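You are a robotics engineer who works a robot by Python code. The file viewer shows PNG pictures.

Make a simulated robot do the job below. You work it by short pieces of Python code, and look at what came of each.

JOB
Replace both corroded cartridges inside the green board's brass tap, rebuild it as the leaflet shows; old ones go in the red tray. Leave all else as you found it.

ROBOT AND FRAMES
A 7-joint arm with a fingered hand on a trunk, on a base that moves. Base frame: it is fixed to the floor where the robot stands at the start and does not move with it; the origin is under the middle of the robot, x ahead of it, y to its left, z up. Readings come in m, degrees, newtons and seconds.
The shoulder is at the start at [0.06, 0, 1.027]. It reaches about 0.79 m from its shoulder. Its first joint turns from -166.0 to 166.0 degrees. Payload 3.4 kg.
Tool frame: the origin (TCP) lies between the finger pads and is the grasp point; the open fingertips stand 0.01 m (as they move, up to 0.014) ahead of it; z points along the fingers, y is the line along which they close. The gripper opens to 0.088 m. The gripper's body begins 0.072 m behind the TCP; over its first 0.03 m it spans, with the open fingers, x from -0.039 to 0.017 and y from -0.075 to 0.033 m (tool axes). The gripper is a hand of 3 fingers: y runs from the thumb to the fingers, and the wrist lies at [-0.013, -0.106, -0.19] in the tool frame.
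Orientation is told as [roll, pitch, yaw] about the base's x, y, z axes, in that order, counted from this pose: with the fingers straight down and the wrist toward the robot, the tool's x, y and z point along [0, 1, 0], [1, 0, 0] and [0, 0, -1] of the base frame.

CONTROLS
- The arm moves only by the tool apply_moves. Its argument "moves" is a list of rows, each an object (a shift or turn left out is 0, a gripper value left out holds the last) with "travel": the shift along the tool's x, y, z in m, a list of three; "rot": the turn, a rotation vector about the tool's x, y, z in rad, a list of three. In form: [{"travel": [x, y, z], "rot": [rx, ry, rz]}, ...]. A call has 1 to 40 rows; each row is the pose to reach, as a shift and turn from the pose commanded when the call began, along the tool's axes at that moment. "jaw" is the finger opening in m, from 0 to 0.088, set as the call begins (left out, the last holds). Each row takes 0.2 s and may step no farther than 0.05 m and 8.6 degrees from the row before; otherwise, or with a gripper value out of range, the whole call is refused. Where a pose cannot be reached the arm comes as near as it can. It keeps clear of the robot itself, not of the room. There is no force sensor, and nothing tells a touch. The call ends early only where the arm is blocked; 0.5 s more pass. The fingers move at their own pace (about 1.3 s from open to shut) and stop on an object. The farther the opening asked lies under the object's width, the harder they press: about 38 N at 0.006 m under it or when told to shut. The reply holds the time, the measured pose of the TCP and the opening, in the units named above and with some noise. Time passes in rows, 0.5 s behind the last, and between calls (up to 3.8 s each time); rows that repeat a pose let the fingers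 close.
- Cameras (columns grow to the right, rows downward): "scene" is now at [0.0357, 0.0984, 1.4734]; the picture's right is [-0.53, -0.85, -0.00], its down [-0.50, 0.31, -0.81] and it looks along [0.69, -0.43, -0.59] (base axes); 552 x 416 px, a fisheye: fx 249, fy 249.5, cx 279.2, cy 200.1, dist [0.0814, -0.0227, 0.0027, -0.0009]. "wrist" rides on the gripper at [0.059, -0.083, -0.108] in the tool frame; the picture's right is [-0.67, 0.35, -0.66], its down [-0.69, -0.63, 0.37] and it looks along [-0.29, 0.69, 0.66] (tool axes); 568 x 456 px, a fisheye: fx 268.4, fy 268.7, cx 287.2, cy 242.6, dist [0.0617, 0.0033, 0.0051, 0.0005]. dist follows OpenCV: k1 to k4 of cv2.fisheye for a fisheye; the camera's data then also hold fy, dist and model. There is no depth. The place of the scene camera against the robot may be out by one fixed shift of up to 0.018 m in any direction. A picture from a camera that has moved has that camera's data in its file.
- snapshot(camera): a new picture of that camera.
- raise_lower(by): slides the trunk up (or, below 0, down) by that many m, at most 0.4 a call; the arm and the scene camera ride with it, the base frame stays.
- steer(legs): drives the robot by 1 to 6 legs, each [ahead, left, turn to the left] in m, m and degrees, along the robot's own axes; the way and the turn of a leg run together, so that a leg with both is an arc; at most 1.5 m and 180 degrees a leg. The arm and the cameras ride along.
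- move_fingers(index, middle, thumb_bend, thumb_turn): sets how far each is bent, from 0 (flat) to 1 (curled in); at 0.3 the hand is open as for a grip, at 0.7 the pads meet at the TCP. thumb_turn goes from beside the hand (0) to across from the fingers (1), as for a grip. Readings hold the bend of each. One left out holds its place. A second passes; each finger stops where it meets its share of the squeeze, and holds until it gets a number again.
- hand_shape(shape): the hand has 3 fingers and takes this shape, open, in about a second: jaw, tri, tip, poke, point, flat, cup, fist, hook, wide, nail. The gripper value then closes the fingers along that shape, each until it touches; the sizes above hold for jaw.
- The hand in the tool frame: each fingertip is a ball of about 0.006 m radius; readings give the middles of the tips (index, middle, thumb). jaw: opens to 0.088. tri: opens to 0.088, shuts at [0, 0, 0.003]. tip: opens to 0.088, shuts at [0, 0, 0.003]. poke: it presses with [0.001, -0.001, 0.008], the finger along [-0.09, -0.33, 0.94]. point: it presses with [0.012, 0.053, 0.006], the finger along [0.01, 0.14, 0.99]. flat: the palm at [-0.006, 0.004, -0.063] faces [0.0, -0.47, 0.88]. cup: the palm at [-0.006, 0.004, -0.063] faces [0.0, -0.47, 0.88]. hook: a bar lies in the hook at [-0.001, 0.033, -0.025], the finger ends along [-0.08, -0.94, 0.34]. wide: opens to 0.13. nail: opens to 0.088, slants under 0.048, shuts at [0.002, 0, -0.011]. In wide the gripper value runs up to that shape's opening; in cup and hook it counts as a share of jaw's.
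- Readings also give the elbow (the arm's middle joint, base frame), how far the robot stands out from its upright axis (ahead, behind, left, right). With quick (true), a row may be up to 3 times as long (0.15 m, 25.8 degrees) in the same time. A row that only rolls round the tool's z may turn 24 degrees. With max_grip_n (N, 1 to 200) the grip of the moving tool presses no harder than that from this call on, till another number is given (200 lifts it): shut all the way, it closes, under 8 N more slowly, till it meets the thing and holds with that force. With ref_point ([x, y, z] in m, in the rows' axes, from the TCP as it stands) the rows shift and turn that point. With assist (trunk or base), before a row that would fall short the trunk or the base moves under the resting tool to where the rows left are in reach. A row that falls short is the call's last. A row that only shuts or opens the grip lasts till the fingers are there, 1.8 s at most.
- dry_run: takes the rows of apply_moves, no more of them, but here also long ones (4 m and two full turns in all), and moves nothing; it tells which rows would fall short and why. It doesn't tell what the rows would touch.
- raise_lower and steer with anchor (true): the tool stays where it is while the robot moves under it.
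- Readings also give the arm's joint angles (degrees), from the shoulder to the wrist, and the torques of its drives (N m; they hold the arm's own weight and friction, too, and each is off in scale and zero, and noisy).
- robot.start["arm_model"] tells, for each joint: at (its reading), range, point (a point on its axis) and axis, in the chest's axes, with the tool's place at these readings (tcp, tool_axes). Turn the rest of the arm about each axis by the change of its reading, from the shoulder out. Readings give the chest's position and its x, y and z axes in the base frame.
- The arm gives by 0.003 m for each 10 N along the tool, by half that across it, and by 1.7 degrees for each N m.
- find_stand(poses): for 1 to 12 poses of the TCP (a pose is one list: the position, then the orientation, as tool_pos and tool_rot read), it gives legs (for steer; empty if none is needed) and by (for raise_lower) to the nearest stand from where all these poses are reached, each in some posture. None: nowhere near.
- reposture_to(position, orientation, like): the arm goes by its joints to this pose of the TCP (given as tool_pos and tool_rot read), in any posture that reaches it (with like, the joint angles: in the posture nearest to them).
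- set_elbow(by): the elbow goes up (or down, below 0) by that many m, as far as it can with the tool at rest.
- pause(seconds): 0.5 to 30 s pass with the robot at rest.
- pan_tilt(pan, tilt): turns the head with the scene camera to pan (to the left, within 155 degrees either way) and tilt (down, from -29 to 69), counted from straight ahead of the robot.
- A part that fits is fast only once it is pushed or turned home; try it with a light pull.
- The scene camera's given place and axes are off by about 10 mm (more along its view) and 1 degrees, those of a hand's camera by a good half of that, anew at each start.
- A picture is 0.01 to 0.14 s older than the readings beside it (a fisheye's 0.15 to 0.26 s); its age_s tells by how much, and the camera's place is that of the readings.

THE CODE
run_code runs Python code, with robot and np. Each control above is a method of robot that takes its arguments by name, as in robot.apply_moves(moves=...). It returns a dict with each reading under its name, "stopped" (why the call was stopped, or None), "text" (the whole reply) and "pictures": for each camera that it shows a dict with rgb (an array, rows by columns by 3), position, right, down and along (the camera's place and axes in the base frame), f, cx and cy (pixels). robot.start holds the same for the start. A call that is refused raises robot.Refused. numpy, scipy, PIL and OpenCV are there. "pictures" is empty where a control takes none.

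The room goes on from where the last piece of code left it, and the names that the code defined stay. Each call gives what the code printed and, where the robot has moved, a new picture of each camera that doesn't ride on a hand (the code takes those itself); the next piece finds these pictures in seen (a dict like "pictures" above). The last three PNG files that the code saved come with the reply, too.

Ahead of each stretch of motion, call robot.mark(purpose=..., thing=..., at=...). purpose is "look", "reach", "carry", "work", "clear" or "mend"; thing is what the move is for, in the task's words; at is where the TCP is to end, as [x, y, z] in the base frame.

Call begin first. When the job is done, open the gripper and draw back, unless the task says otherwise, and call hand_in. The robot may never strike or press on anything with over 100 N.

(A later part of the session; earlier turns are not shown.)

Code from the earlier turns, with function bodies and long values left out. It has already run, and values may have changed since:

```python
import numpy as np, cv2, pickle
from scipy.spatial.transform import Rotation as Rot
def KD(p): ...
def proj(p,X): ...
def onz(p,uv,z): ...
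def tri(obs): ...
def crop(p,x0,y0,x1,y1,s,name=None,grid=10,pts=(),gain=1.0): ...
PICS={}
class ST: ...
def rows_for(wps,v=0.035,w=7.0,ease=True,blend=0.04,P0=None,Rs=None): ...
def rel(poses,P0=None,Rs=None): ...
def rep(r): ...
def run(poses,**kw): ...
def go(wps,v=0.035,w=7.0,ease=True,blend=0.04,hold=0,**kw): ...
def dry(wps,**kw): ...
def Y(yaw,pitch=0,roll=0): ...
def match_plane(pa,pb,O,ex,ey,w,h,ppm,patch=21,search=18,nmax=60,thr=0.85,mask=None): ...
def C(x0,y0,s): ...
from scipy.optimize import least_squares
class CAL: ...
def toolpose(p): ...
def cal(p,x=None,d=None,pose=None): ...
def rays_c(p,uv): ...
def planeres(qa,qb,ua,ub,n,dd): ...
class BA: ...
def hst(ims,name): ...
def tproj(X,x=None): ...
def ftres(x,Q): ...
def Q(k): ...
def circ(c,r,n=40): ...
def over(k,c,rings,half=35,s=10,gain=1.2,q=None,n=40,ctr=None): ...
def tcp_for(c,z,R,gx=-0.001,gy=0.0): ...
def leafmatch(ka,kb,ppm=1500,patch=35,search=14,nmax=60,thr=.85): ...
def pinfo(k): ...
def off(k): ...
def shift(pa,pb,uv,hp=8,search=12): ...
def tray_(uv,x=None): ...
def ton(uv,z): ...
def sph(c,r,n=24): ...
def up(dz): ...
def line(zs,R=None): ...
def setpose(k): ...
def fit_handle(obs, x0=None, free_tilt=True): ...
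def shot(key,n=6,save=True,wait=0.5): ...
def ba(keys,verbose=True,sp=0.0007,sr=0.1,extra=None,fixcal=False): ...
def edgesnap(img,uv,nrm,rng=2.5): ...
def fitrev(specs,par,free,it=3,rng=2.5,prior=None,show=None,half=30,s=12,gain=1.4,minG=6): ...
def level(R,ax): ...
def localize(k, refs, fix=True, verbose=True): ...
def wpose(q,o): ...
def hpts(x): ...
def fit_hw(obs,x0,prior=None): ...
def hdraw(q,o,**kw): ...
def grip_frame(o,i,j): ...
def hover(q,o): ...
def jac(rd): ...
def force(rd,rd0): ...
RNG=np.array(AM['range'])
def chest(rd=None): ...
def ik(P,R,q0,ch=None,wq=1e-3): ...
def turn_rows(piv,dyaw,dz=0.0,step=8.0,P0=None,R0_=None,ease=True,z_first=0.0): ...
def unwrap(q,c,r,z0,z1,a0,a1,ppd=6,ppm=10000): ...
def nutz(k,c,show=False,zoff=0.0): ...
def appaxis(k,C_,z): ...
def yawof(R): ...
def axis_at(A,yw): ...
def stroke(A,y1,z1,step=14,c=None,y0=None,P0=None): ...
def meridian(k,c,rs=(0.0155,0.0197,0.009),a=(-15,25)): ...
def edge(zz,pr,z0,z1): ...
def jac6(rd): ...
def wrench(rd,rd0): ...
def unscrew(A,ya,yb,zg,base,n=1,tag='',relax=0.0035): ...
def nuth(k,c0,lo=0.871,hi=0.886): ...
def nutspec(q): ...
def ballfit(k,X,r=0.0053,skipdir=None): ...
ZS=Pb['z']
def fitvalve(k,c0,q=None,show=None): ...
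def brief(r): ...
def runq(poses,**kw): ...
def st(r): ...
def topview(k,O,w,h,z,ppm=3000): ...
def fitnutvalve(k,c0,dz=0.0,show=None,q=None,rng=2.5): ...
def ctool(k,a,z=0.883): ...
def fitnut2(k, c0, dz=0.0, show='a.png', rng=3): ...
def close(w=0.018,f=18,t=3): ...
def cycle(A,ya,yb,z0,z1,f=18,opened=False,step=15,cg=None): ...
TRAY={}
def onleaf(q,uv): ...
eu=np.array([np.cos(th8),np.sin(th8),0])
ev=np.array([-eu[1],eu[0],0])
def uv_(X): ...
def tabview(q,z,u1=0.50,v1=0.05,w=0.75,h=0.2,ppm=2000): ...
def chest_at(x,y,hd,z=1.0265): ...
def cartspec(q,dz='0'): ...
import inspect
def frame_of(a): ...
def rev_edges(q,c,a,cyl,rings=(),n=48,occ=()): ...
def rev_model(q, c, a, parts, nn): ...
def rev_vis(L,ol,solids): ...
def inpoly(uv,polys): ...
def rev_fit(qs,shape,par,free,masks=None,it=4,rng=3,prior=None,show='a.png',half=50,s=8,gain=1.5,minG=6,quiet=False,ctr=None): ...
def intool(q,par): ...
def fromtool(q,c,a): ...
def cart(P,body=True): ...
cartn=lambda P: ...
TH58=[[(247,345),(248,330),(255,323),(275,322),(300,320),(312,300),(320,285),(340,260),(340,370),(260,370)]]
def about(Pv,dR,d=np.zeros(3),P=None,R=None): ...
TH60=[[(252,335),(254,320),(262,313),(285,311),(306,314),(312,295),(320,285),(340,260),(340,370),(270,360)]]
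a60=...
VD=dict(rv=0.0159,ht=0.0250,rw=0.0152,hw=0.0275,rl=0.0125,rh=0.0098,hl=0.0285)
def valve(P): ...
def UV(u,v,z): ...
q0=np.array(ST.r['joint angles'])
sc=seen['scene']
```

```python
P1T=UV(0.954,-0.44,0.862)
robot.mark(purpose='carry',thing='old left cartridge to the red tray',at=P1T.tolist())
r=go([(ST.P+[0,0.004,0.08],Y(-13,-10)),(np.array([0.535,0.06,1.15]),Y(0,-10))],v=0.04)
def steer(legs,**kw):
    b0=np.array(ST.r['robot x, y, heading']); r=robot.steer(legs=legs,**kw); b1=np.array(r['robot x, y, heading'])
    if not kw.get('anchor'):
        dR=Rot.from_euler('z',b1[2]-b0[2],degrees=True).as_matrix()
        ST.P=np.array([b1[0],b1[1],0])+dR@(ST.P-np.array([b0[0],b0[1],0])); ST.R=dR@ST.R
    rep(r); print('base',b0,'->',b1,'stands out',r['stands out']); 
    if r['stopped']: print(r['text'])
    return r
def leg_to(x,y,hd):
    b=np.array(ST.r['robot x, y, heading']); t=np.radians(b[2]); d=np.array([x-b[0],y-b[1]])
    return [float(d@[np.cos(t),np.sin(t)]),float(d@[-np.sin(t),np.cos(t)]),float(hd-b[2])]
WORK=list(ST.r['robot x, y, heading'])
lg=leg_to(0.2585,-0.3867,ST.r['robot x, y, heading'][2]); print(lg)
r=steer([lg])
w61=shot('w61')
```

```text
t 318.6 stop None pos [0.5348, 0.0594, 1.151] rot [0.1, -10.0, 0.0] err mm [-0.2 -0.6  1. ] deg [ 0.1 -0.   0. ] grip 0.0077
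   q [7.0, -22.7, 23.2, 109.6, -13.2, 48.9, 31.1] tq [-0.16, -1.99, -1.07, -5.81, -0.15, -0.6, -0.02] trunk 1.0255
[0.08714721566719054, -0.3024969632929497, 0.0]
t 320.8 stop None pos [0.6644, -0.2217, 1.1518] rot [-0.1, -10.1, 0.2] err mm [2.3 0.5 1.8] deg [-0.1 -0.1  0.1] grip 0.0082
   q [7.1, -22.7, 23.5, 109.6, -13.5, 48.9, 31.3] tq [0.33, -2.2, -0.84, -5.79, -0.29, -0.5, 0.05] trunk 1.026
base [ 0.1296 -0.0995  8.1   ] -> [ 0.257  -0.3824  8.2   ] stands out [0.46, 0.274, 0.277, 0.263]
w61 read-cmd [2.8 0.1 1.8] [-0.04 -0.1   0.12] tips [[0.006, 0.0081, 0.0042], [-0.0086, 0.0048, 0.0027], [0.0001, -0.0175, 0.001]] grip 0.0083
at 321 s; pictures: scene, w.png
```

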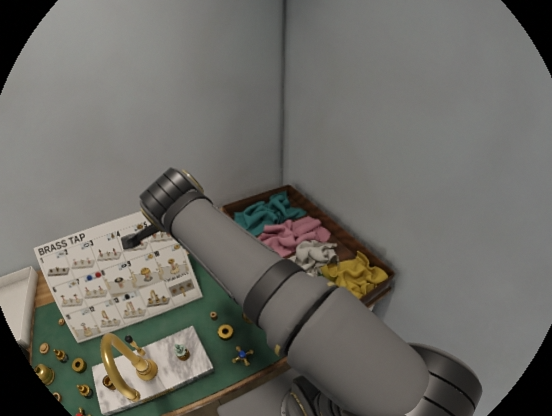

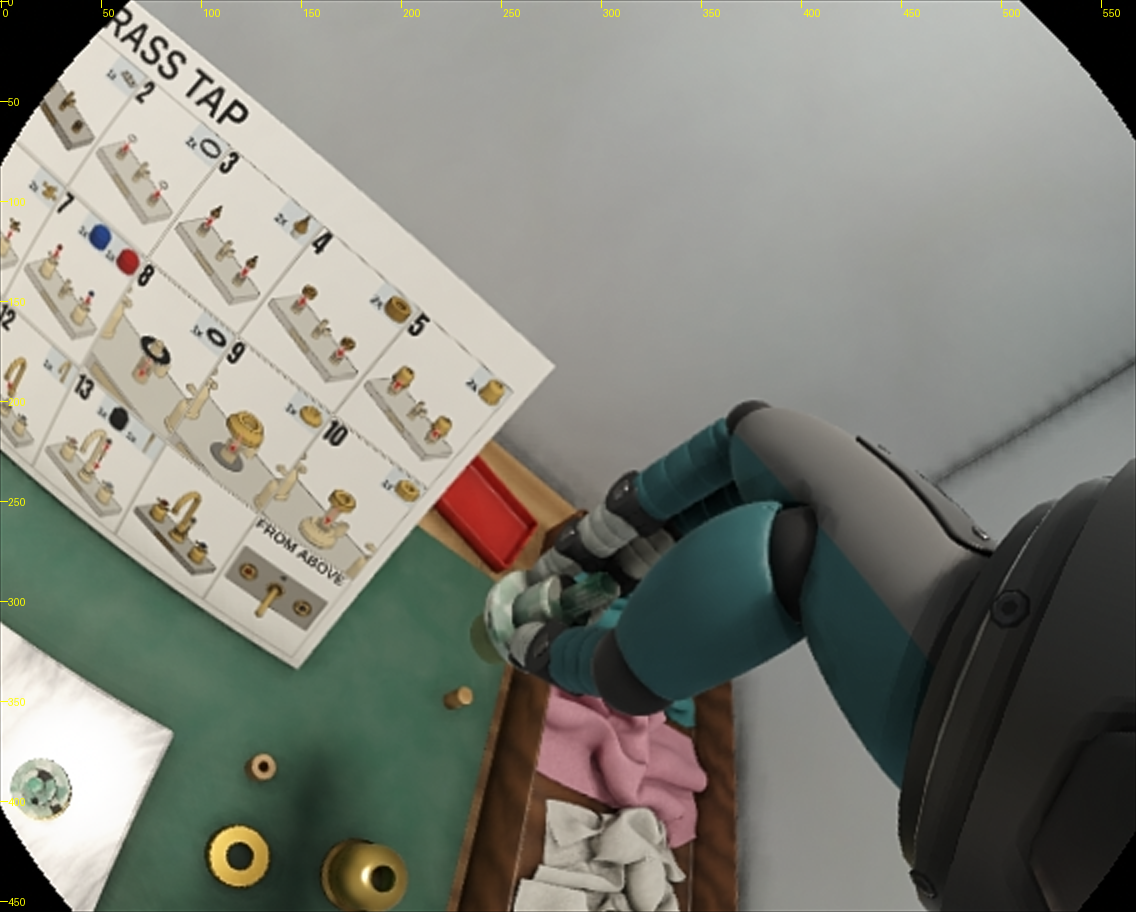

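```python
def localize2(k,refs,sp=0.008,sr=0.5,d0=None,its=3):
    if d0 is not None: BA.d[k]=np.array(d0,float)
    for it in range(its):
        res=[]
        for a in refs:
            m=leafmatch(a,k)
            if len(m)>=4: res.append((Q(a),np.array([x[0] for x in m]),np.array([x[1] for x in m]),a,m))
        nn,dd=BA.leaf; dp=np.zeros(6) if d0 is None else np.array(d0,float)
        def f(d):
            q=cal(PICS[k],d=d); e=d-dp
            return np.concatenate([planeres(qa,q,ua,ub,nn,dd).ravel()/0.5 for qa,ua,ub,_,_ in res]+[e[:2]/sp,[e[2]/0.001],e[3:5]/np.radians(0.12),[e[5]/np.radians(sr)]])
        s=least_squares(f,BA.d.get(k,np.zeros(6)),loss='soft_l1',x_scale=1e-3); BA.d[k]=s.x
    print(k,'n',[len(x[1]) for x in res],'d',np.round(s.x[:3]*1e3,1),np.round(np.degrees(s.x[3:]),2),'off',np.round(off(k)*1e3,1),'rms',round(float(np.sqrt(np.mean(s.fun**2))*.5),2))
    return Q(k)
q61=localize2('w61',['w2','w9','w6'])
pts=[(*proj(q61,TRAY[k]),(0,255,255)) for k in TRAY]
crop(q61,200,215,290,305,10,'a.png',grid=10,pts=pts,gain=1.3)
aR=rev_fit([q61],cartn,dict(x=0.557,y=-0.1312,z=0.888),['x','y'],show='b.png',half=20,s=16,rng=3,gain=1)
```

```text
w61 n [60, 60, 46] d [-0.6 -0.1  0.1] [ 0.06 -0.04 -0.01] off [ 2.2 -0.   1.9] rms 0.08
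{'x': '0.5553+-0.05', 'y': '-0.1304+-0.06'} n 180 cost 1.64
at 321 s; pictures: a.png, b.png
```

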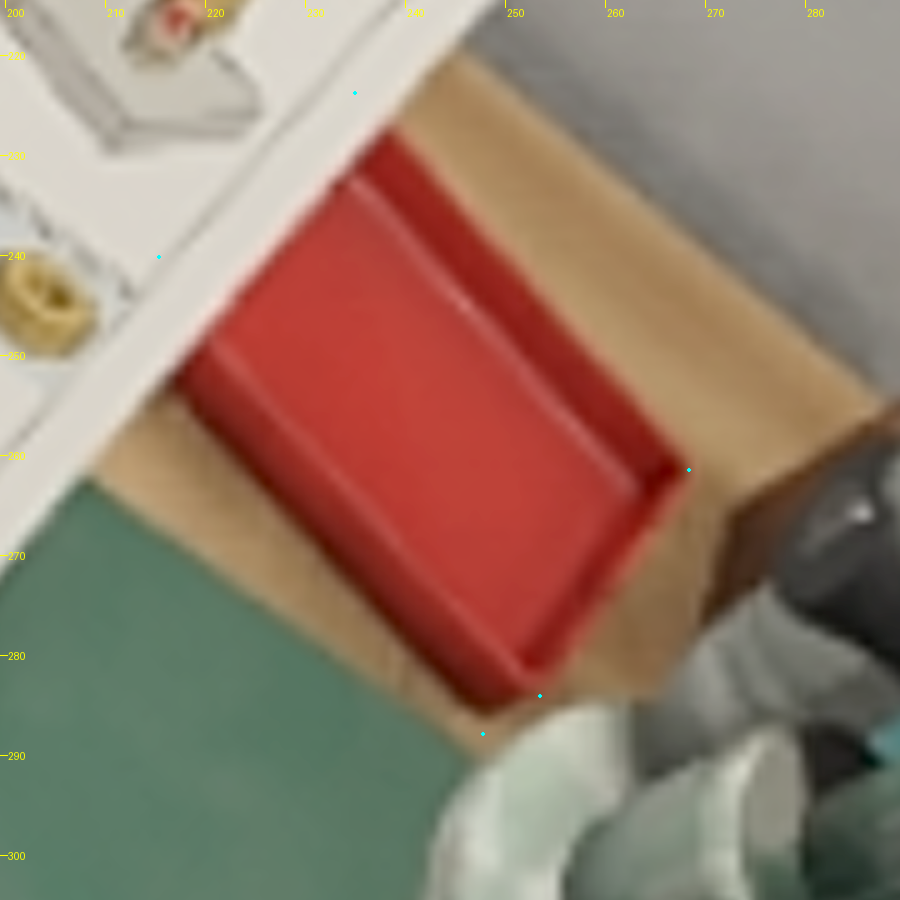

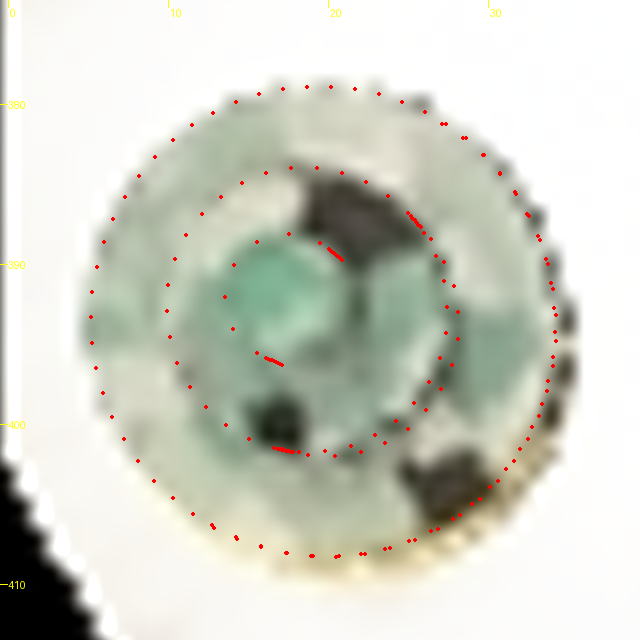

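```python
Rt=Y(10,-11)
wps=[(UV(0.72,-0.425,1.11),Y(5,-11)),(UV(0.90,-0.44,0.975),Rt),(UV(0.950,-0.44,0.905),Rt)]
d=dry(wps+[(UV(0.950,-0.44,0.858),Rt)])
r=go(wps,v=0.04,blend=0.08)
w62=shot('w62')
```

```text
every row is in reach
fingertips at the last pose, as now bent (base frame): [[1.013, -0.29, 0.857], [1.014, -0.305, 0.858], [0.99, -0.299, 0.855]]
t 325.4 stop None pos [1.0066, -0.2992, 0.906] rot [0.0, -11.1, 10.0] err mm [ 3.  -0.9  1. ] deg [ 0.  -0.1 -0. ] grip 0.0084
   q [6.8, 62.2, 6.1, 42.4, 1.5, 27.9, -9.1] tq [0.38, -14.37, 0.82, -5.63, 0.1, -0.49, -0.02] trunk 1.0256
w62 read-cmd [ 3.3 -1.   1.3] [0.09 0.02 0.11] tips [[0.0051, 0.0072, 0.0038], [-0.0086, 0.0048, 0.0027], [0.0001, -0.0175, 0.001]] grip 0.0084
at 326 s; pictures: scene, w.png
```

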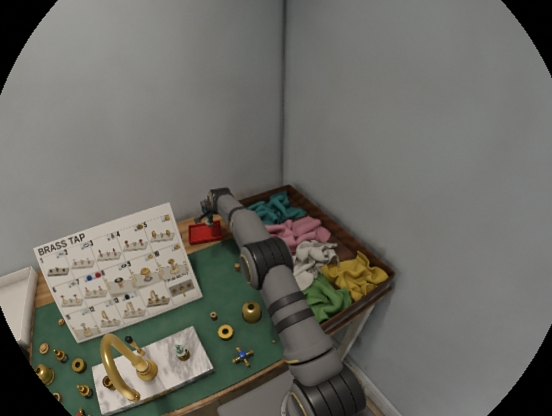

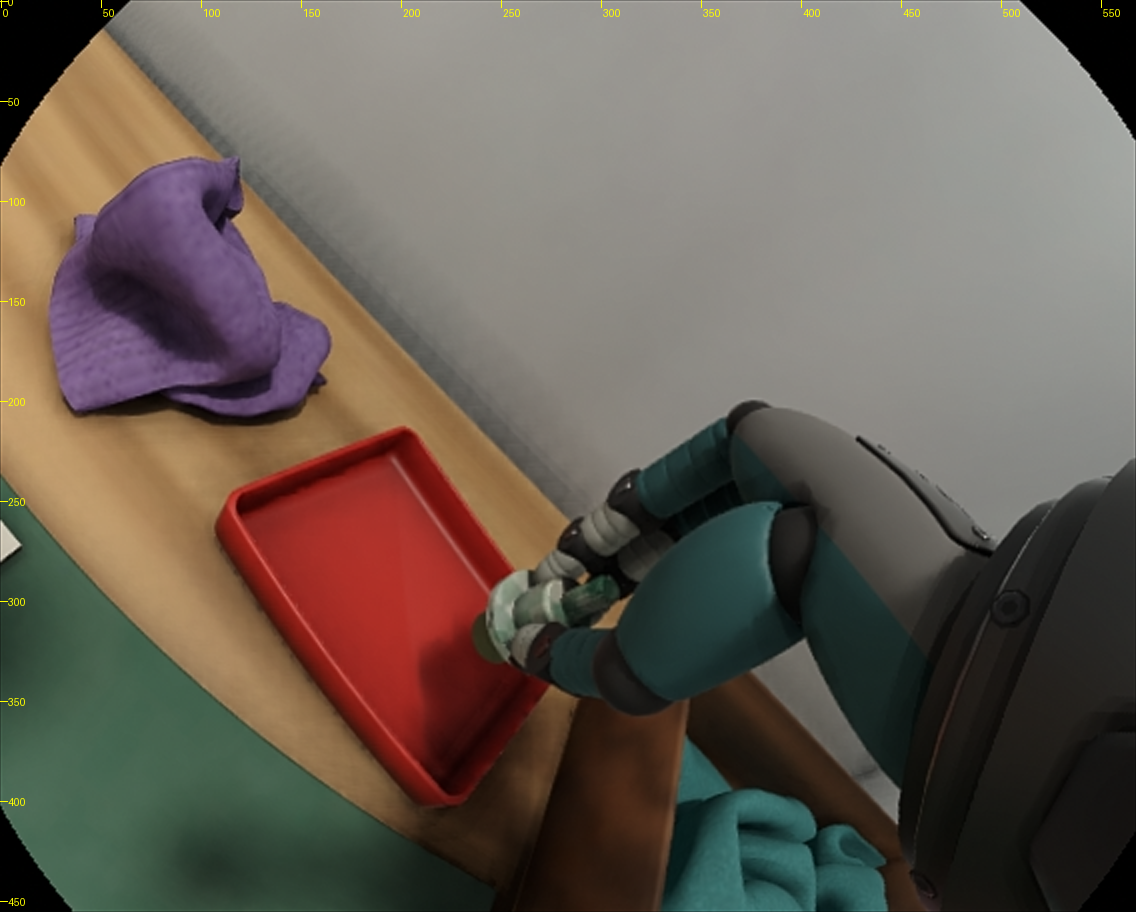

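```python
q62=Q('w62')
c60,ax60=intool(Q('w60'),a60)
a62=rev_fit([q62],cart,fromtool(q62,c60,ax60),['x','y','z','tx','ty'],masks=[TH60],show=None,rng=3,it=5); print(intool(q62,a62))
A_=np.array([a62['tx'],a62['ty'],1]); A_/=np.linalg.norm(A_); bot=np.array([a62['x'],a62['y'],a62['z']])-0.0227*A_; print('bottom',bot)
pts=[(*proj(q62,TRAY[k]),(0,255,255)) for k in TRAY]+[(*proj(q62,np.array([bot[0],bot[1],0.826])+0.009*np.array([np.cos(t),np.sin(t),0])),(255,255,0)) for t in np.linspace(0,6.28,20)]
crop(q62,95,200,295,410,5,'a.png',grid=20,pts=pts,gain=1.5)
print(tri([Q('w61'),q62],[(253,283),(224,402)]))
```

```text
{'x': '1.0006+-0.40', 'y': '-0.2986+-0.12', 'z': '0.8983+-0.38', 'tx': '-0.1739+-4.39', 'ty': '0.0174+-3.24'} n 122 cost 1.65
(array([ 0.00175119, -0.00749377,  0.00668644]), array([ 0.04850914,  0.02526107, -0.99850325]))
bottom [ 1.00447113 -0.29896666  0.87594673]
Traceback (most recent call last):
  File "code118", line 7, in <module>
    print(tri([Q('w61'),q62],[(253,283),(224,402)]))
          ~~~^^^^^^^^^^^^^^^^^^^^^^^^^^^^^^^^^^^^^^
TypeError: tri() takes 1 positional argument but 2 were given
at 326 s; pictures: a.png
```

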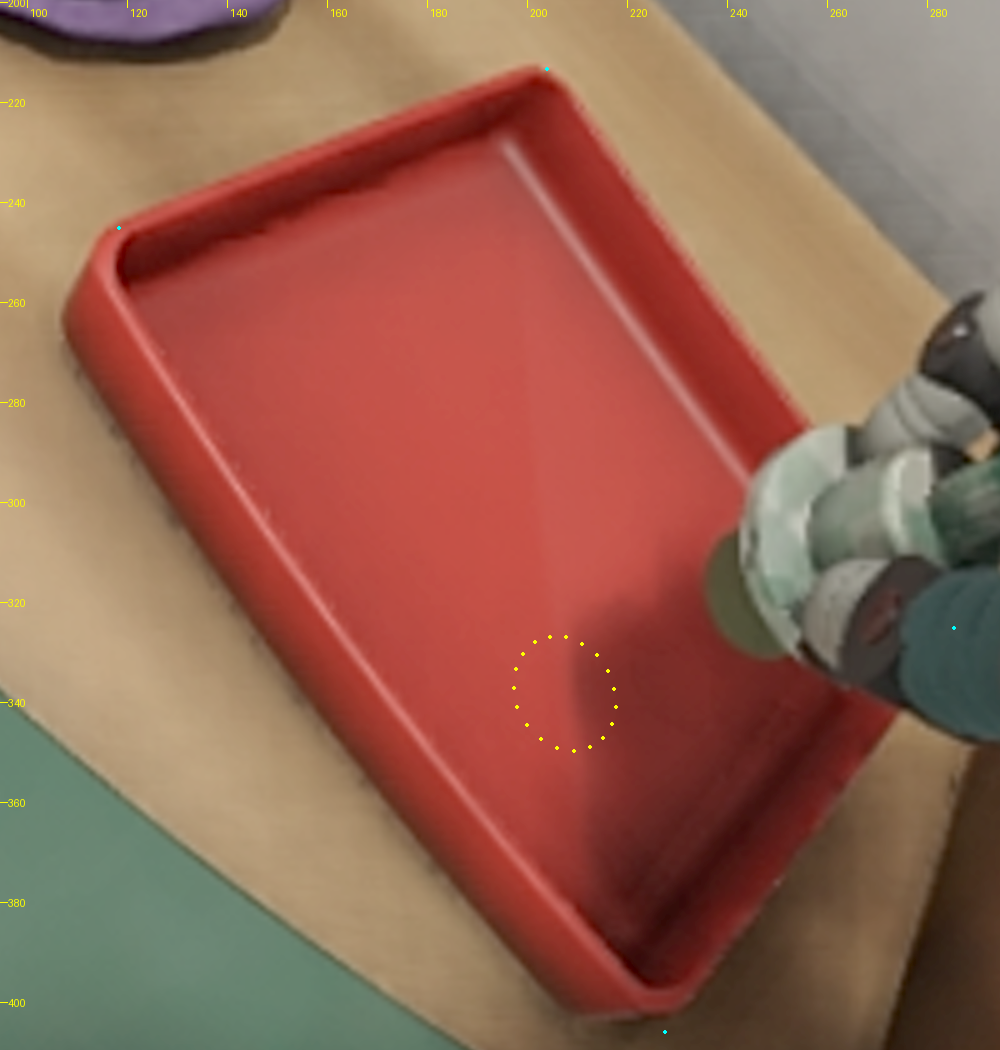

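```python
for z in (0.821,0.824,0.827): print(z,np.round(onz(q62,(195.5,227),z),4))
print(np.round(onz(q62,(203,217.5),0.842),4))
Rt2=Y(10,-9)
Pd=ST.P+np.array([0.003,0.002,-0.042])
d=dry([(Pd,Rt2),(Pd+[0,0,-0.008],Rt2)])
r=go([(Pd,Rt2)],v=0.02); rA=dict(r)
for i in range(3):
    r=runq(line([-0.001,-0.002])); F_=force(r,rA); print(ST.P[2].round(4),st(r),F_)
    if F_[2]>3.5: break
w63=shot('w63')
```

```text
0.821 [ 1.0784 -0.2223  0.821 ]
0.824 [ 1.0753 -0.2228  0.824 ]
0.827 [ 1.0722 -0.2234  0.827 ]
[ 1.0717 -0.2225  0.842 ]
every row is in reach
fingertips at the last pose, as now bent (base frame): [[1.016, -0.289, 0.854], [1.017, -0.303, 0.855], [0.993, -0.297, 0.852]]
t 327.1 stop None pos [1.0117, -0.2957, 0.8652] rot [0.0, -9.0, 10.0] err mm [5.1 0.6 2.2] deg [ 0. -0. -0.] grip 0.0084
   q [5.8, 69.5, 5.4, 35.9, 1.2, 29.0, -8.6] tq [0.27, -14.85, 0.58, -5.71, 0.09, -0.63, -0.02] trunk 1.0256
0.861 t 327.6 err [3.6 0.3 2.6] yaw 10.0 grip 0.0084 q [6, 70, 5, 36, 1, 29, -9] [-0.7 -0.4  0.8]
0.859 t 328.4 err [ 3.3 -0.3  2.7] yaw 10.0 grip 0.0084 q [6, 70, 6, 36, 1, 29, -9] [-0.9 -0.4  0.9]
0.857 t 329.0 err [4.2 1.7 1.1] yaw 10.0 grip 0.0084 q [6, 70, 5, 36, 1, 28, -9] [-1.3 -0.5  2.3]
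w63 read-cmd [3.2 1.  2. ] [0.   0.05 0.1 ] tips [[0.0059, 0.0054, 0.0043], [-0.0086, 0.0048, 0.0027], [-0.0001, -0.0169, 0.0021]] grip 0.0084
at 329 s; pictures: scene, w.png
```

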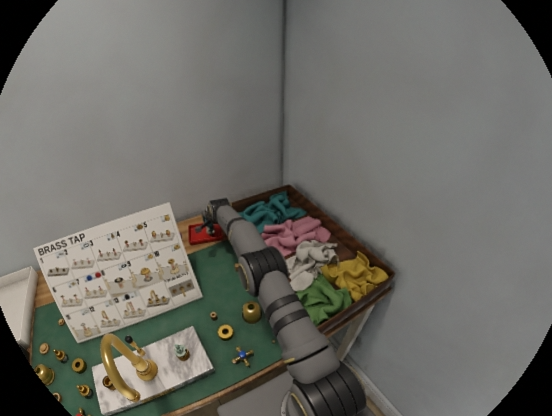

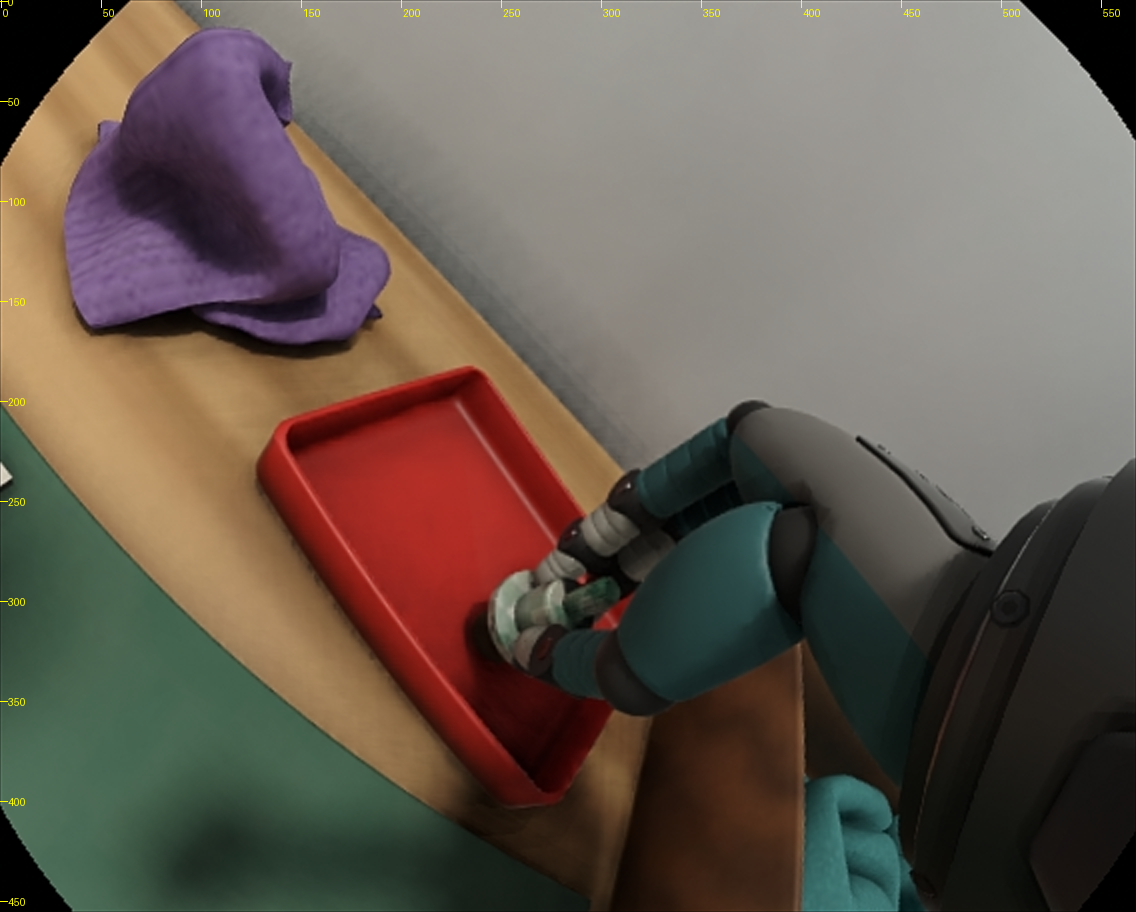

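```python
robot.mark(purpose='clear',thing='old left cartridge',at=up(0.06).tolist())
r=runq([(ST.P,ST.R)],jaw=0.038); print(st(r))
r=go([(ST.P+[-0.003,0,0.045],Y(10,-11))],v=0.025)
w64=shot('w64')
```

```text
t 330.9 err [5.4 0.6 1.9] yaw 10.0 grip 0.0395 q [6, 70, 5, 36, 1, 28, -9]
t 332.3 stop None pos [1.0074, -0.2958, 0.9045] rot [0.0, -10.9, 10.1] err mm [3.8 0.5 2.5] deg [-0.   0.1  0.1] grip 0.0394
   q [6.3, 62.3, 5.7, 42.5, 1.4, 27.8, -8.6] tq [0.3, -13.22, 0.77, -5.92, 0.1, -0.44, -0.02] trunk 1.0256
w64 read-cmd [4.  0.5 2.9] [-0.01  0.14  0.12] tips [[0.0044, 0.0243, 0.0027], [-0.0085, 0.0251, 0.0032], [-0.0001, -0.0256, 0.0019]] grip 0.0394
at 333 s; pictures: scene, w.png
```

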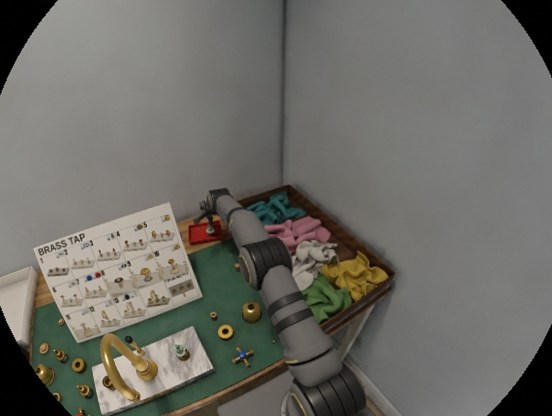

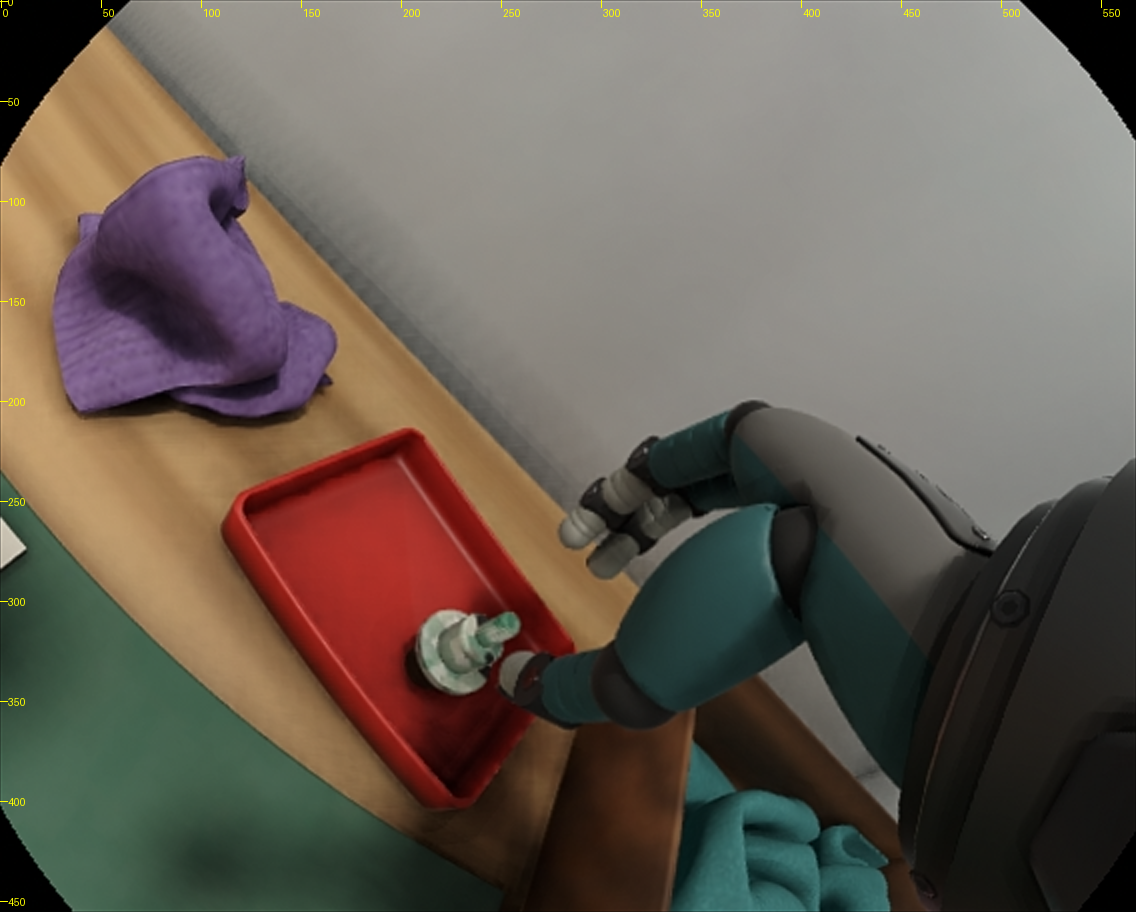

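```python
VR=np.array([0.5553,-0.1304])
qn=np.array(ST.r['joint angles']); ch=chest(ST.r)
def pathik(ps,q0,ch=None):
    out=[];q=np.array(q0,float)
    for p,R in ps:
        o=ik(p,R,q,ch); q=o[0]; out.append((q.copy(),o[1],o[2]))
    return out
for yw in (40,53,70,85):
  for pit in (-2,-10):
    R=Y(yw,pit); G=np.array([*VR,0.8995])
    wps=[(UV(0.90,-0.44,0.975),Y(10,-11)),(UV(0.70,-0.42,1.01),Y(10+(yw-10)*0.4,-8)),(G+[0,-0.02,0.085],R),(G+[0,0,0.042],R),(G,R)]
    ps=rows_for(wps,v=0.04,blend=0.08); o=pathik(ps,qn,ch)
    print(yw,pit,len(ps),np.round(o[-1][0]),round(max(x[1] for x in o),2),'maxstep',np.round(np.abs(np.diff([x[0] for x in o],axis=0)).max()))
    rr=robot.dry_run(moves=rel(ps)); print('   ',rr['text'][:200].replace('\n',' | '))
```

```text
40 -2 18 [  9. -14.  45. 147.  53.   7. -44.] 0.0 maxstep 11.0
    every row is in reach | fingertips at the last pose, as now bent (base frame): [[0.574, -0.111, 0.899], [0.583, -0.121, 0.899], [0.538, -0.147, 0.898]]
40 -10 18 [ -8. -10.  29. 147.  12.  -0.  -6.] 17.0 maxstep 18.0
    would fall short: row 15, 16, 17, 18 (row 15: joint 4 at its end (1 is at the shoulder); short by 0.012 m and 1.0 degrees; the last pose is in reach with the trunk moved by -0.1 m; with assist the rob
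53 -2 18 [ 12. -12.  42. 146.  75.  17. -82.] 0.0 maxstep 13.0
    every row is in reach | fingertips at the last pose, as now bent (base frame): [[0.569, -0.107, 0.899], [0.58, -0.116, 0.899], [0.542, -0.151, 0.898]]
53 -10 18 [ -27.   -8.    2.  147.   96.   12. -107.] 13.52 maxstep 17.0
    would fall short: row 16, 17, 18 (row 16: joint 4 at its end (1 is at the shoulder); short by 0.021 m and 0.0 degrees; the last pose is in reach with the trunk moved by -0.1 m; with assist the robot l
70 -2 18 [ 25.  -8.  48. 142.  72.  29. -99.] 0.0 maxstep 14.0
    every row is in reach | fingertips at the last pose, as now bent (base frame): [[0.562, -0.105, 0.899], [0.575, -0.11, 0.899], [0.549, -0.155, 0.898]]
70 -10 18 [  24.   -8.   44.  147.   93.   34. -121.] 0.0 maxstep 14.0
    every row is in reach | fingertips at the last pose, as now bent (base frame): [[0.562, -0.105, 0.902], [0.575, -0.11, 0.902], [0.549, -0.154, 0.894]]
85 -2 18 [  34.   -0.   54.  136.   62.   37. -105.] 0.0 maxstep 14.0
    every row is in reach | fingertips at the last pose, as now bent (base frame): [[0.555, -0.105, 0.899], [0.569, -0.106, 0.899], [0.556, -0.156, 0.898]]
85 -10 18 [  34.    1.   50.  140.   76.   41. -122.] 0.0 maxstep 14.0
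    every row is in reach | fingertips at the last pose, as now bent (base frame): [[0.555, -0.105, 0.902], [0.569, -0.106, 0.902], [0.556, -0.156, 0.894]]
at 333 s; pictures: scene
```

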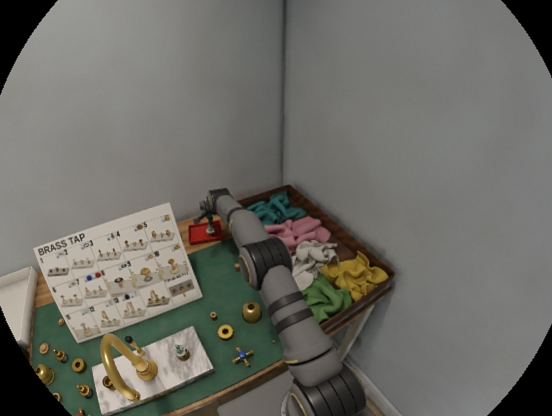

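```python
R=Y(65,-2); OFFr=np.array([0.002,0.0,0.0])
G=np.array([*VR,0.8965])-R@np.array([-0.0005,-0.003,0.003])-OFFr
robot.mark(purpose='reach',thing='old right cartridge',at=G.tolist())
wps=[(UV(0.89,-0.44,0.98),Y(10,-11)),(UV(0.70,-0.42,1.01),Y(30,-7)),(G+[0,-0.02,0.085],R),(G+[0,0,0.042],R)]
r=go(wps,v=0.04,blend=0.08)
w65=shot('w65'); q65=localize2('w65',['w6','w2'],sp=0.002,sr=0.2)
a65=rev_fit([q65,Q('w61')],cartn,dict(x=VR[0],y=VR[1],z=0.888),['x','y'],masks=[TH58,[]],show='a.png',half=36,s=9)
```

```text
t 337.5 stop None pos [0.5569, -0.1298, 0.9423] rot [0.0, -1.9, 65.0] err mm [ 2.8 -2.2  0.7] deg [-0.1  0.   0. ] grip 0.0394
   q [27.6, -19.6, 48.7, 139.3, 67.3, 37.7, -83.2] tq [0.32, -0.31, -1.21, -4.93, 0.28, -0.06, -0.03] trunk 1.0255
w65 read-cmd [ 3.2 -2.4  1.4] [-0.09  0.04 -0.  ] tips [[0.0044, 0.0243, 0.0027], [-0.0085, 0.0251, 0.0032], [-0.0001, -0.0256, 0.0019]] grip 0.0394
w65 n [30, 35] d [ 0.9  0.5 -0.2] [ 0.01 -0.03 -0.03] off [ 4.  -1.9  1.2] rms 0.06
{'x': '0.5553+-0.04', 'y': '-0.1303+-0.03'} n 344 cost 1.9
at 338 s; pictures: scene, w.png, a.png
```

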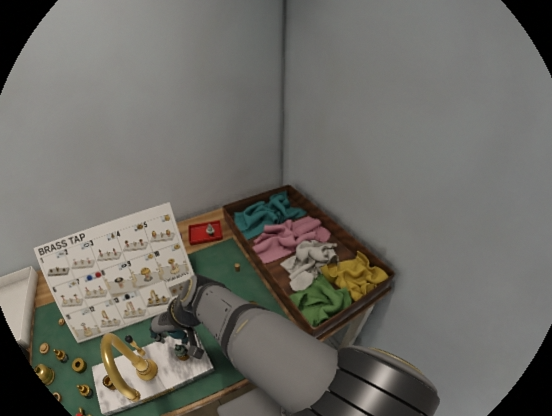

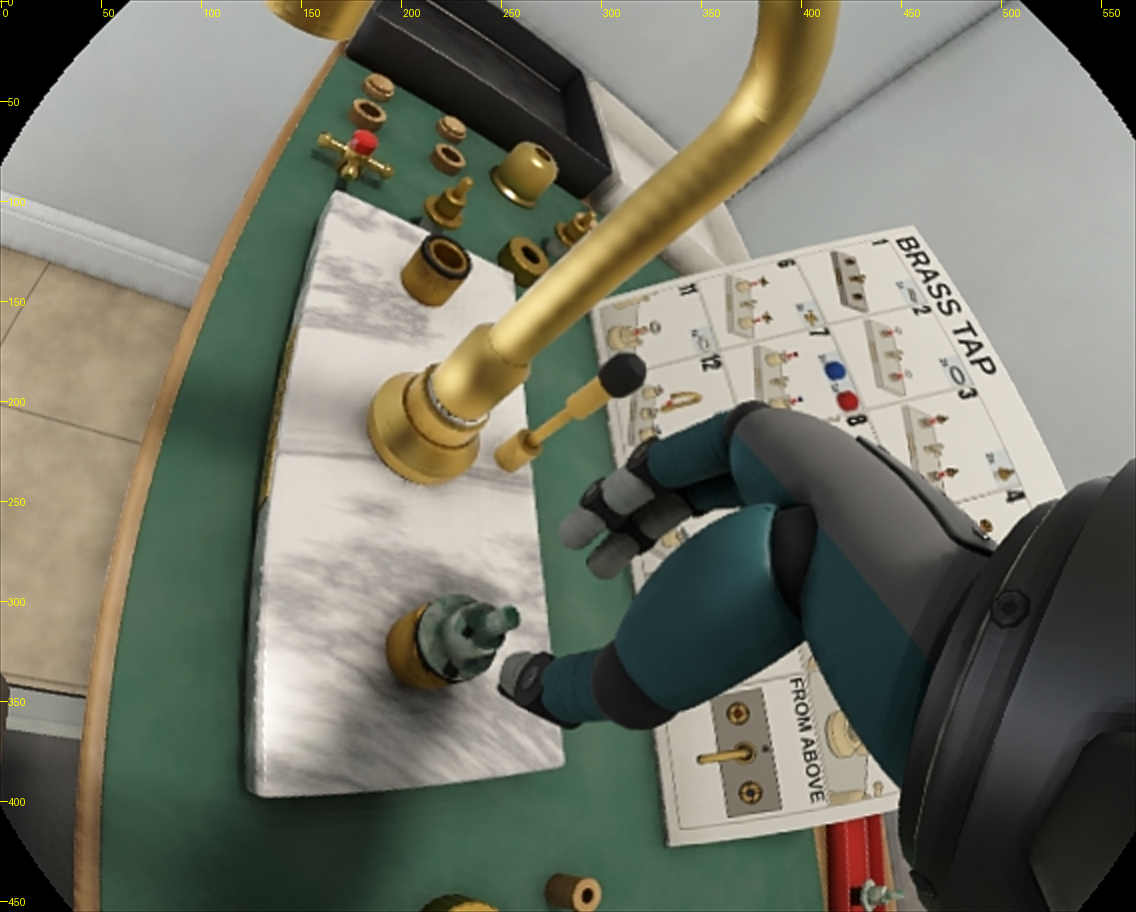

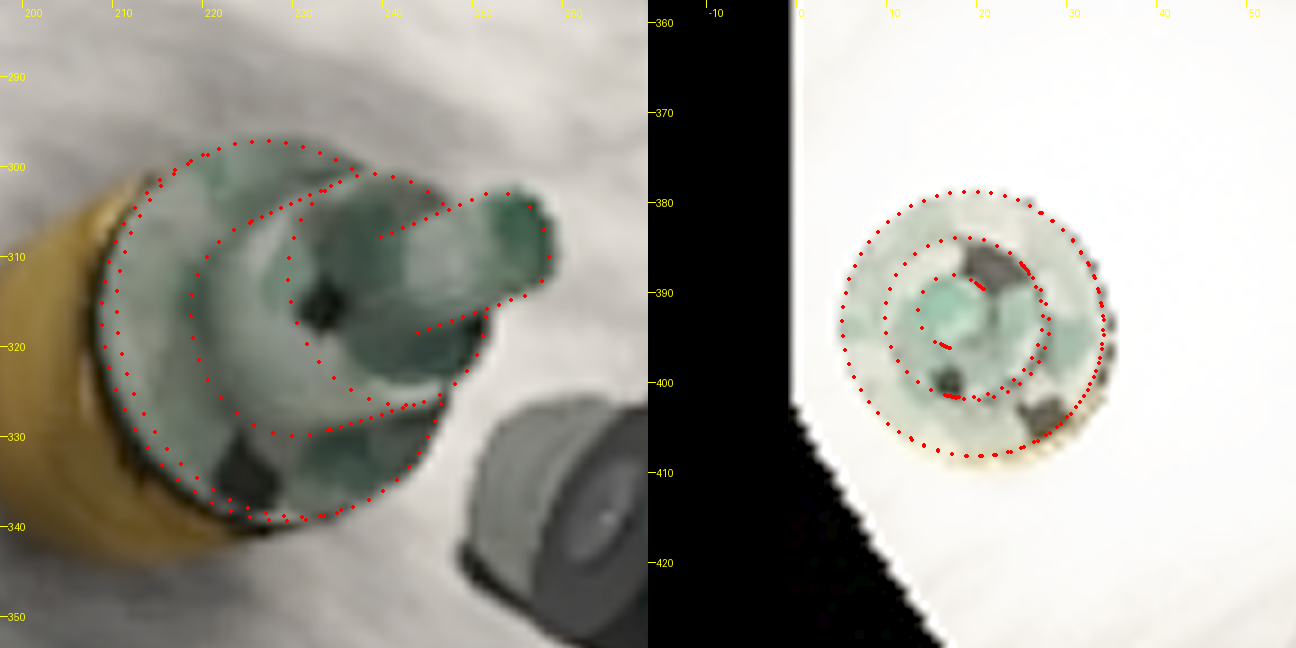

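```python
R=ST.R.copy(); OFFr=np.array([0.0035,-0.0015,0.0003])
G=np.array([0.5553,-0.1303,0.8965])-R@np.array([-0.0007,-0.0015,0.003])-OFFr
robot.mark(purpose='reach',thing='old right cartridge',at=G.tolist())
r=go([(G+[0,0,0.025],R),(G,R)],v=0.02)
w66=shot('w66'); q66=localize2('w66',['w6','w2'],sp=0.002,sr=0.2)
ctool('w66',dict(x=0.5553,y=-0.1303),z=0.8965)
```

```text
t 339.4 stop None pos [0.5545, -0.1289, 0.8985] rot [0.1, -1.9, 65.0] err mm [ 2.7 -1.7 -0.8] deg [-0.   0.1  0. ] grip 0.0394
   q [25.7, -9.2, 50.5, 142.6, 75.1, 26.4, -95.1] tq [0.12, -2.25, -0.65, -4.62, 0.17, 0.17, 0.05] trunk 1.0255
w66 read-cmd [ 2.9 -2.   0.3] [-0.12  0.07  0.06] tips [[0.0044, 0.0243, 0.0027], [-0.0085, 0.0251, 0.0032], [-0.0001, -0.0256, 0.0019]] grip 0.0394
w66 n [39, 39] d [1.3 0.9 0.6] [ 0.03 -0.05 -0.09] off [ 4.2 -1.1  0.9] rms 0.11
  c tool [-0.2 -2.1  3.6]
at 340 s; pictures: scene, w.png
```

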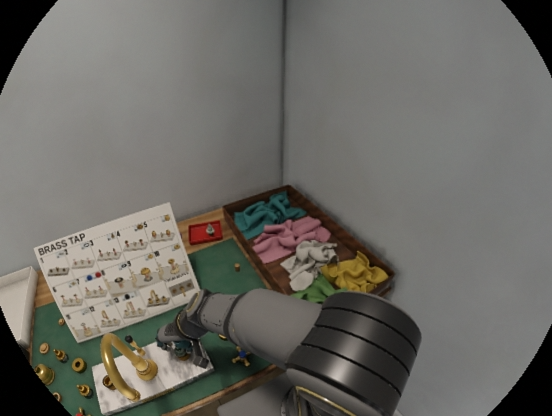

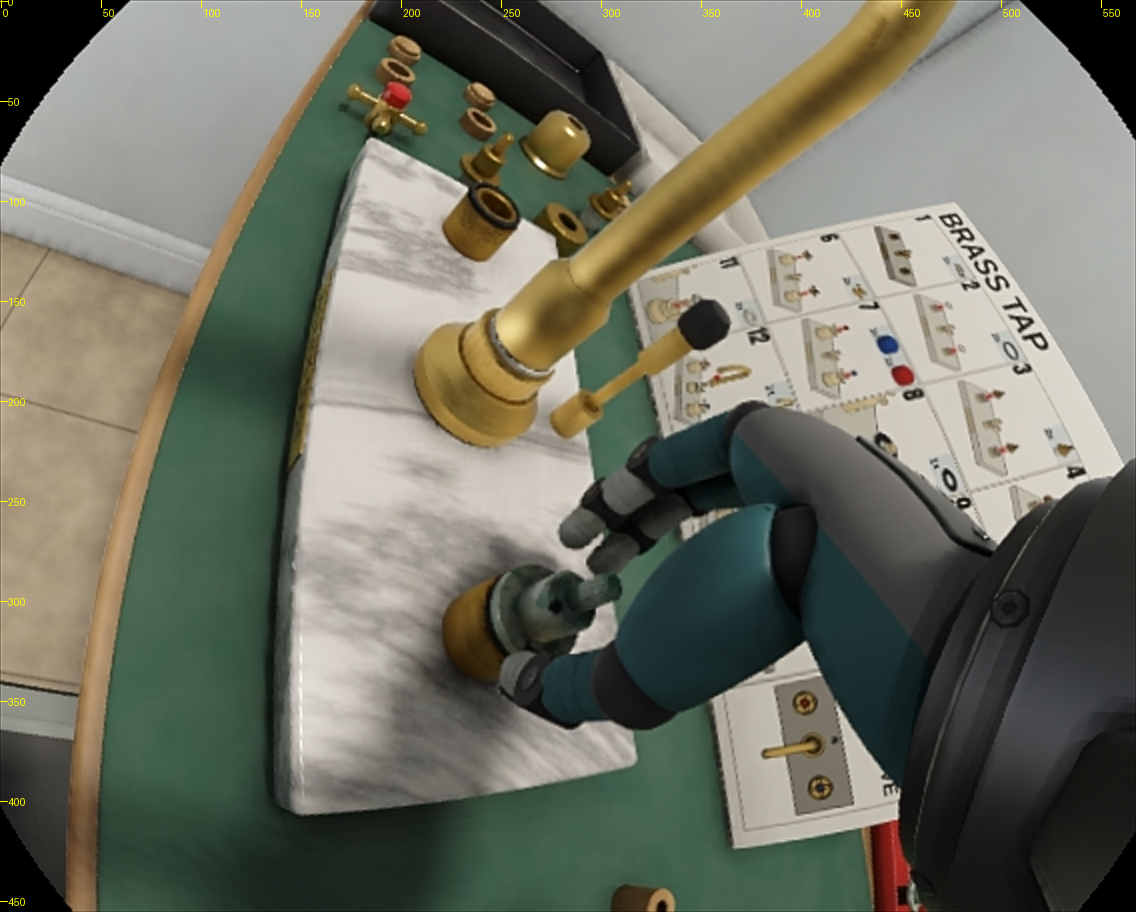

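```python
r1=close(w=0.0,f=12); print(st(r1),r1['fingertips']); rA=dict(r1)
robot.mark(purpose='work',thing='old right cartridge',at=up(0.038).tolist())
r2=runq(line([0.001,0.003,0.006])); F_=force(r2,rA); print(st(r2),r2['fingertips'],F_)
if abs(F_[2])<12 and r2['grip_width']>0.005:
    r=runq(rows_for([(up(0.032),ST.R)],v=0.005)); print(st(r),r['fingertips'])
w67=shot('w67'); q67=localize2('w67',['w6','w2'],sp=0.002,sr=0.2)
```

```text
t 341.8 err [ 2.5 -1.8 -0.5] yaw 65.0 grip 0.0124 q [26, -9, 50, 143, 75, 26, -95] [[0.0046, 0.0091, 0.0033], [-0.0101, 0.008, 0.0036], [-0.0006, -0.0149, 0.0026]]
t 343.0 err [1.5 0.3 0.7] yaw 65.0 grip 0.0105 q [26, -11, 50, 142, 74, 28, -93] [[0.0046, 0.0091, 0.0033], [-0.0084, 0.0067, 0.0034], [-0.0006, -0.0149, 0.0026]] [ 1.1  1.4 -2.6]
t 345.1 err [3.7 0.  2.4] yaw 65.0 grip 0.0107 q [26, -19, 48, 140, 67, 36, -83] [[0.0046, 0.0091, 0.0033], [-0.0084, 0.0067, 0.0034], [-0.0002, -0.0141, 0.0026]]
w67 read-cmd [ 4.2 -0.6  2.8] [-0.06  0.02  0.01] tips [[0.0046, 0.0091, 0.0033], [-0.0084, 0.0067, 0.0034], [-0.0002, -0.0141, 0.0026]] grip 0.0107
w67 n [30, 36] d [ 0.3  0.3 -0.6] [-0.01 -0.02 -0.04] off [ 4.5 -0.3  2.2] rms 0.08
at 346 s; pictures: scene, w.png
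```

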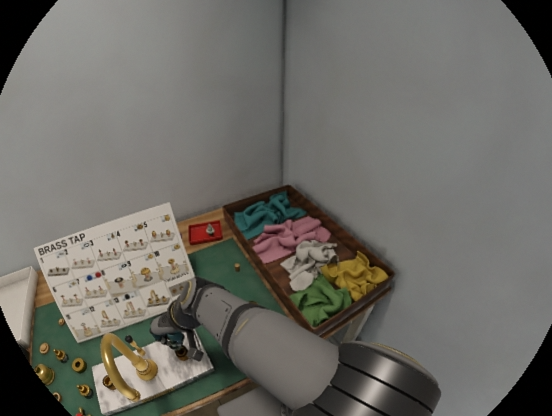

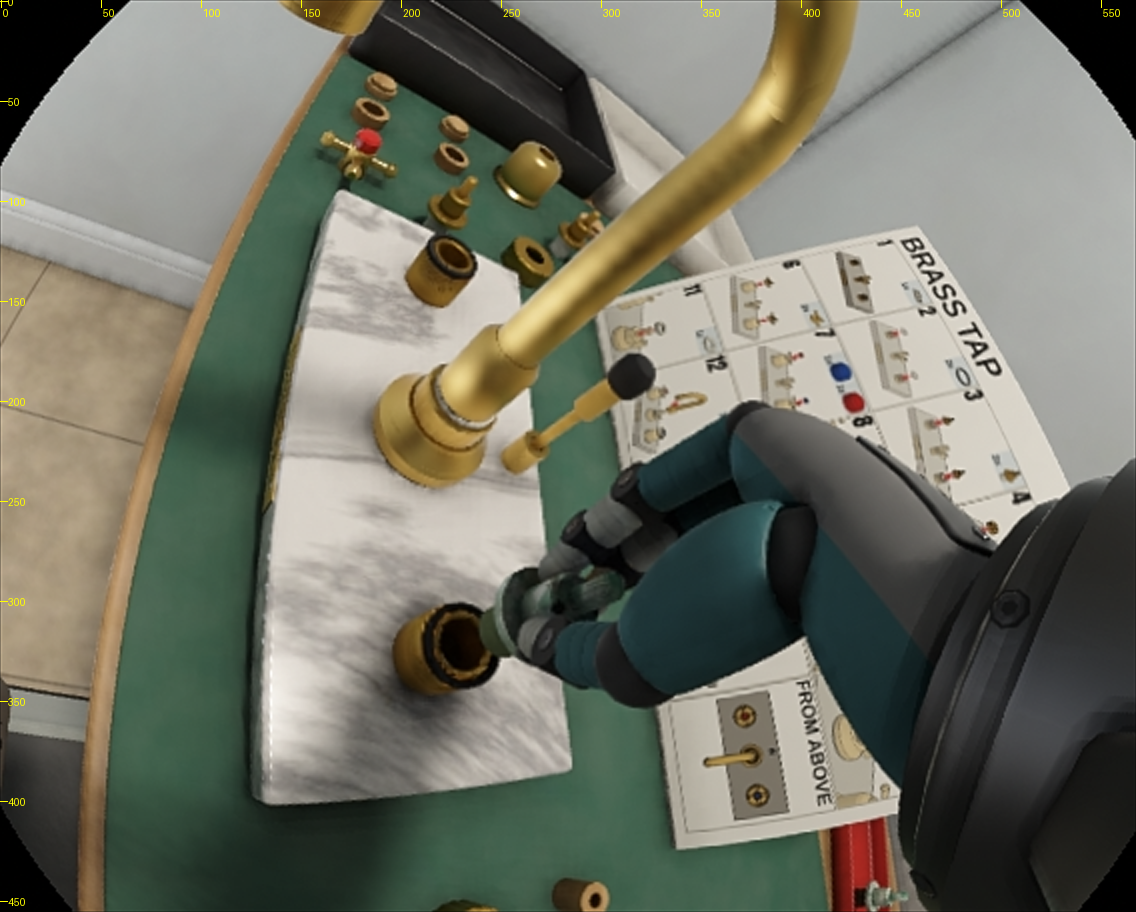

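```python
TH67=[[(257,332),(259,318),(267,310),(290,309),(308,312),(312,295),(320,285),(340,260),(340,370),(270,360)]]
a67=rev_fit([q67],cart,fromtool(q67,np.array([-0.0005,-0.002,0.012]),np.array([0,0.03,-1.])),['x','y','z','tx','ty'],masks=[TH67],show='a.png',rng=3,it=5,half=45,s=8); print(intool(q67,a67))
av=rev_fit([q67],valve,dict(x=0.5553,y=-0.1303,z=ZS,**{**VD,'hl':0.0265,'rh':0.0096,'rl':0.0124}),['x','y'],masks=[[[(238,305),(270,290),(270,335),(243,332)]]],half=36,s=12,rng=2,gain=2,show=None)
P2T=UV(0.957,-0.396,0.858)
robot.mark(purpose='carry',thing='old right cartridge to the red tray',at=P2T.tolist())
wps=[(ST.P+[0.005,-0.02,0.045],Y(62,-2)),(UV(0.70,-0.42,1.01),Y(30,-7)),(UV(0.89,-0.435,0.975),Y(18,-11)),(UV(0.952,-0.398,0.92),Y(20,-12)),(UV(0.955,-0.396,0.90),Y(20,-12))]
ps=rows_for(wps,v=0.04,blend=0.06); rr=robot.dry_run(moves=rel(ps+[(P2T,Y(20,-11))])); print(rr['text'])
if rr['text'].startswith('every'):
    r=run(ps); w68=shot('w68')
```

```text
{'x': '0.5570+-0.28', 'y': '-0.1295+-0.18', 'z': '0.9282+-0.41', 'tx': '-0.0275+-4.38', 'ty': '0.0078+-3.35'} n 130 cost 1.54
(array([-0.00150213, -0.00186789,  0.0112133 ]), array([ 0.02771477,  0.02924046, -0.99918811]))
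{'x': '0.5558+-0.06', 'y': '-0.1303+-0.05'} n 139 cost 1.35
every row is in reach
fingertips at the last pose, as now bent (base frame): [[1.014, -0.245, 0.859], [1.018, -0.258, 0.858], [0.995, -0.257, 0.855]]
t 349.6 stop None pos [1.007, -0.2529, 0.9033] rot [0.1, -12.0, 20.1] err mm [4.8 1.1 3.3] deg [0.1 0.  0.1] grip 0.0108
   q [6.6, 66.4, 12.9, 36.6, 3.9, 30.3, -20.7] tq [0.21, -14.66, 1.26, -5.61, 0.2, -0.63, -0.02] trunk 1.0265
w68 read-cmd [4.8 1.2 3.7] [0.1  0.05 0.16] tips [[0.0046, 0.0091, 0.0033], [-0.0084, 0.0067, 0.0034], [-0.0002, -0.0141, 0.0026]] grip 0.0108
at 350 s; pictures: scene, a.png, w.png
```

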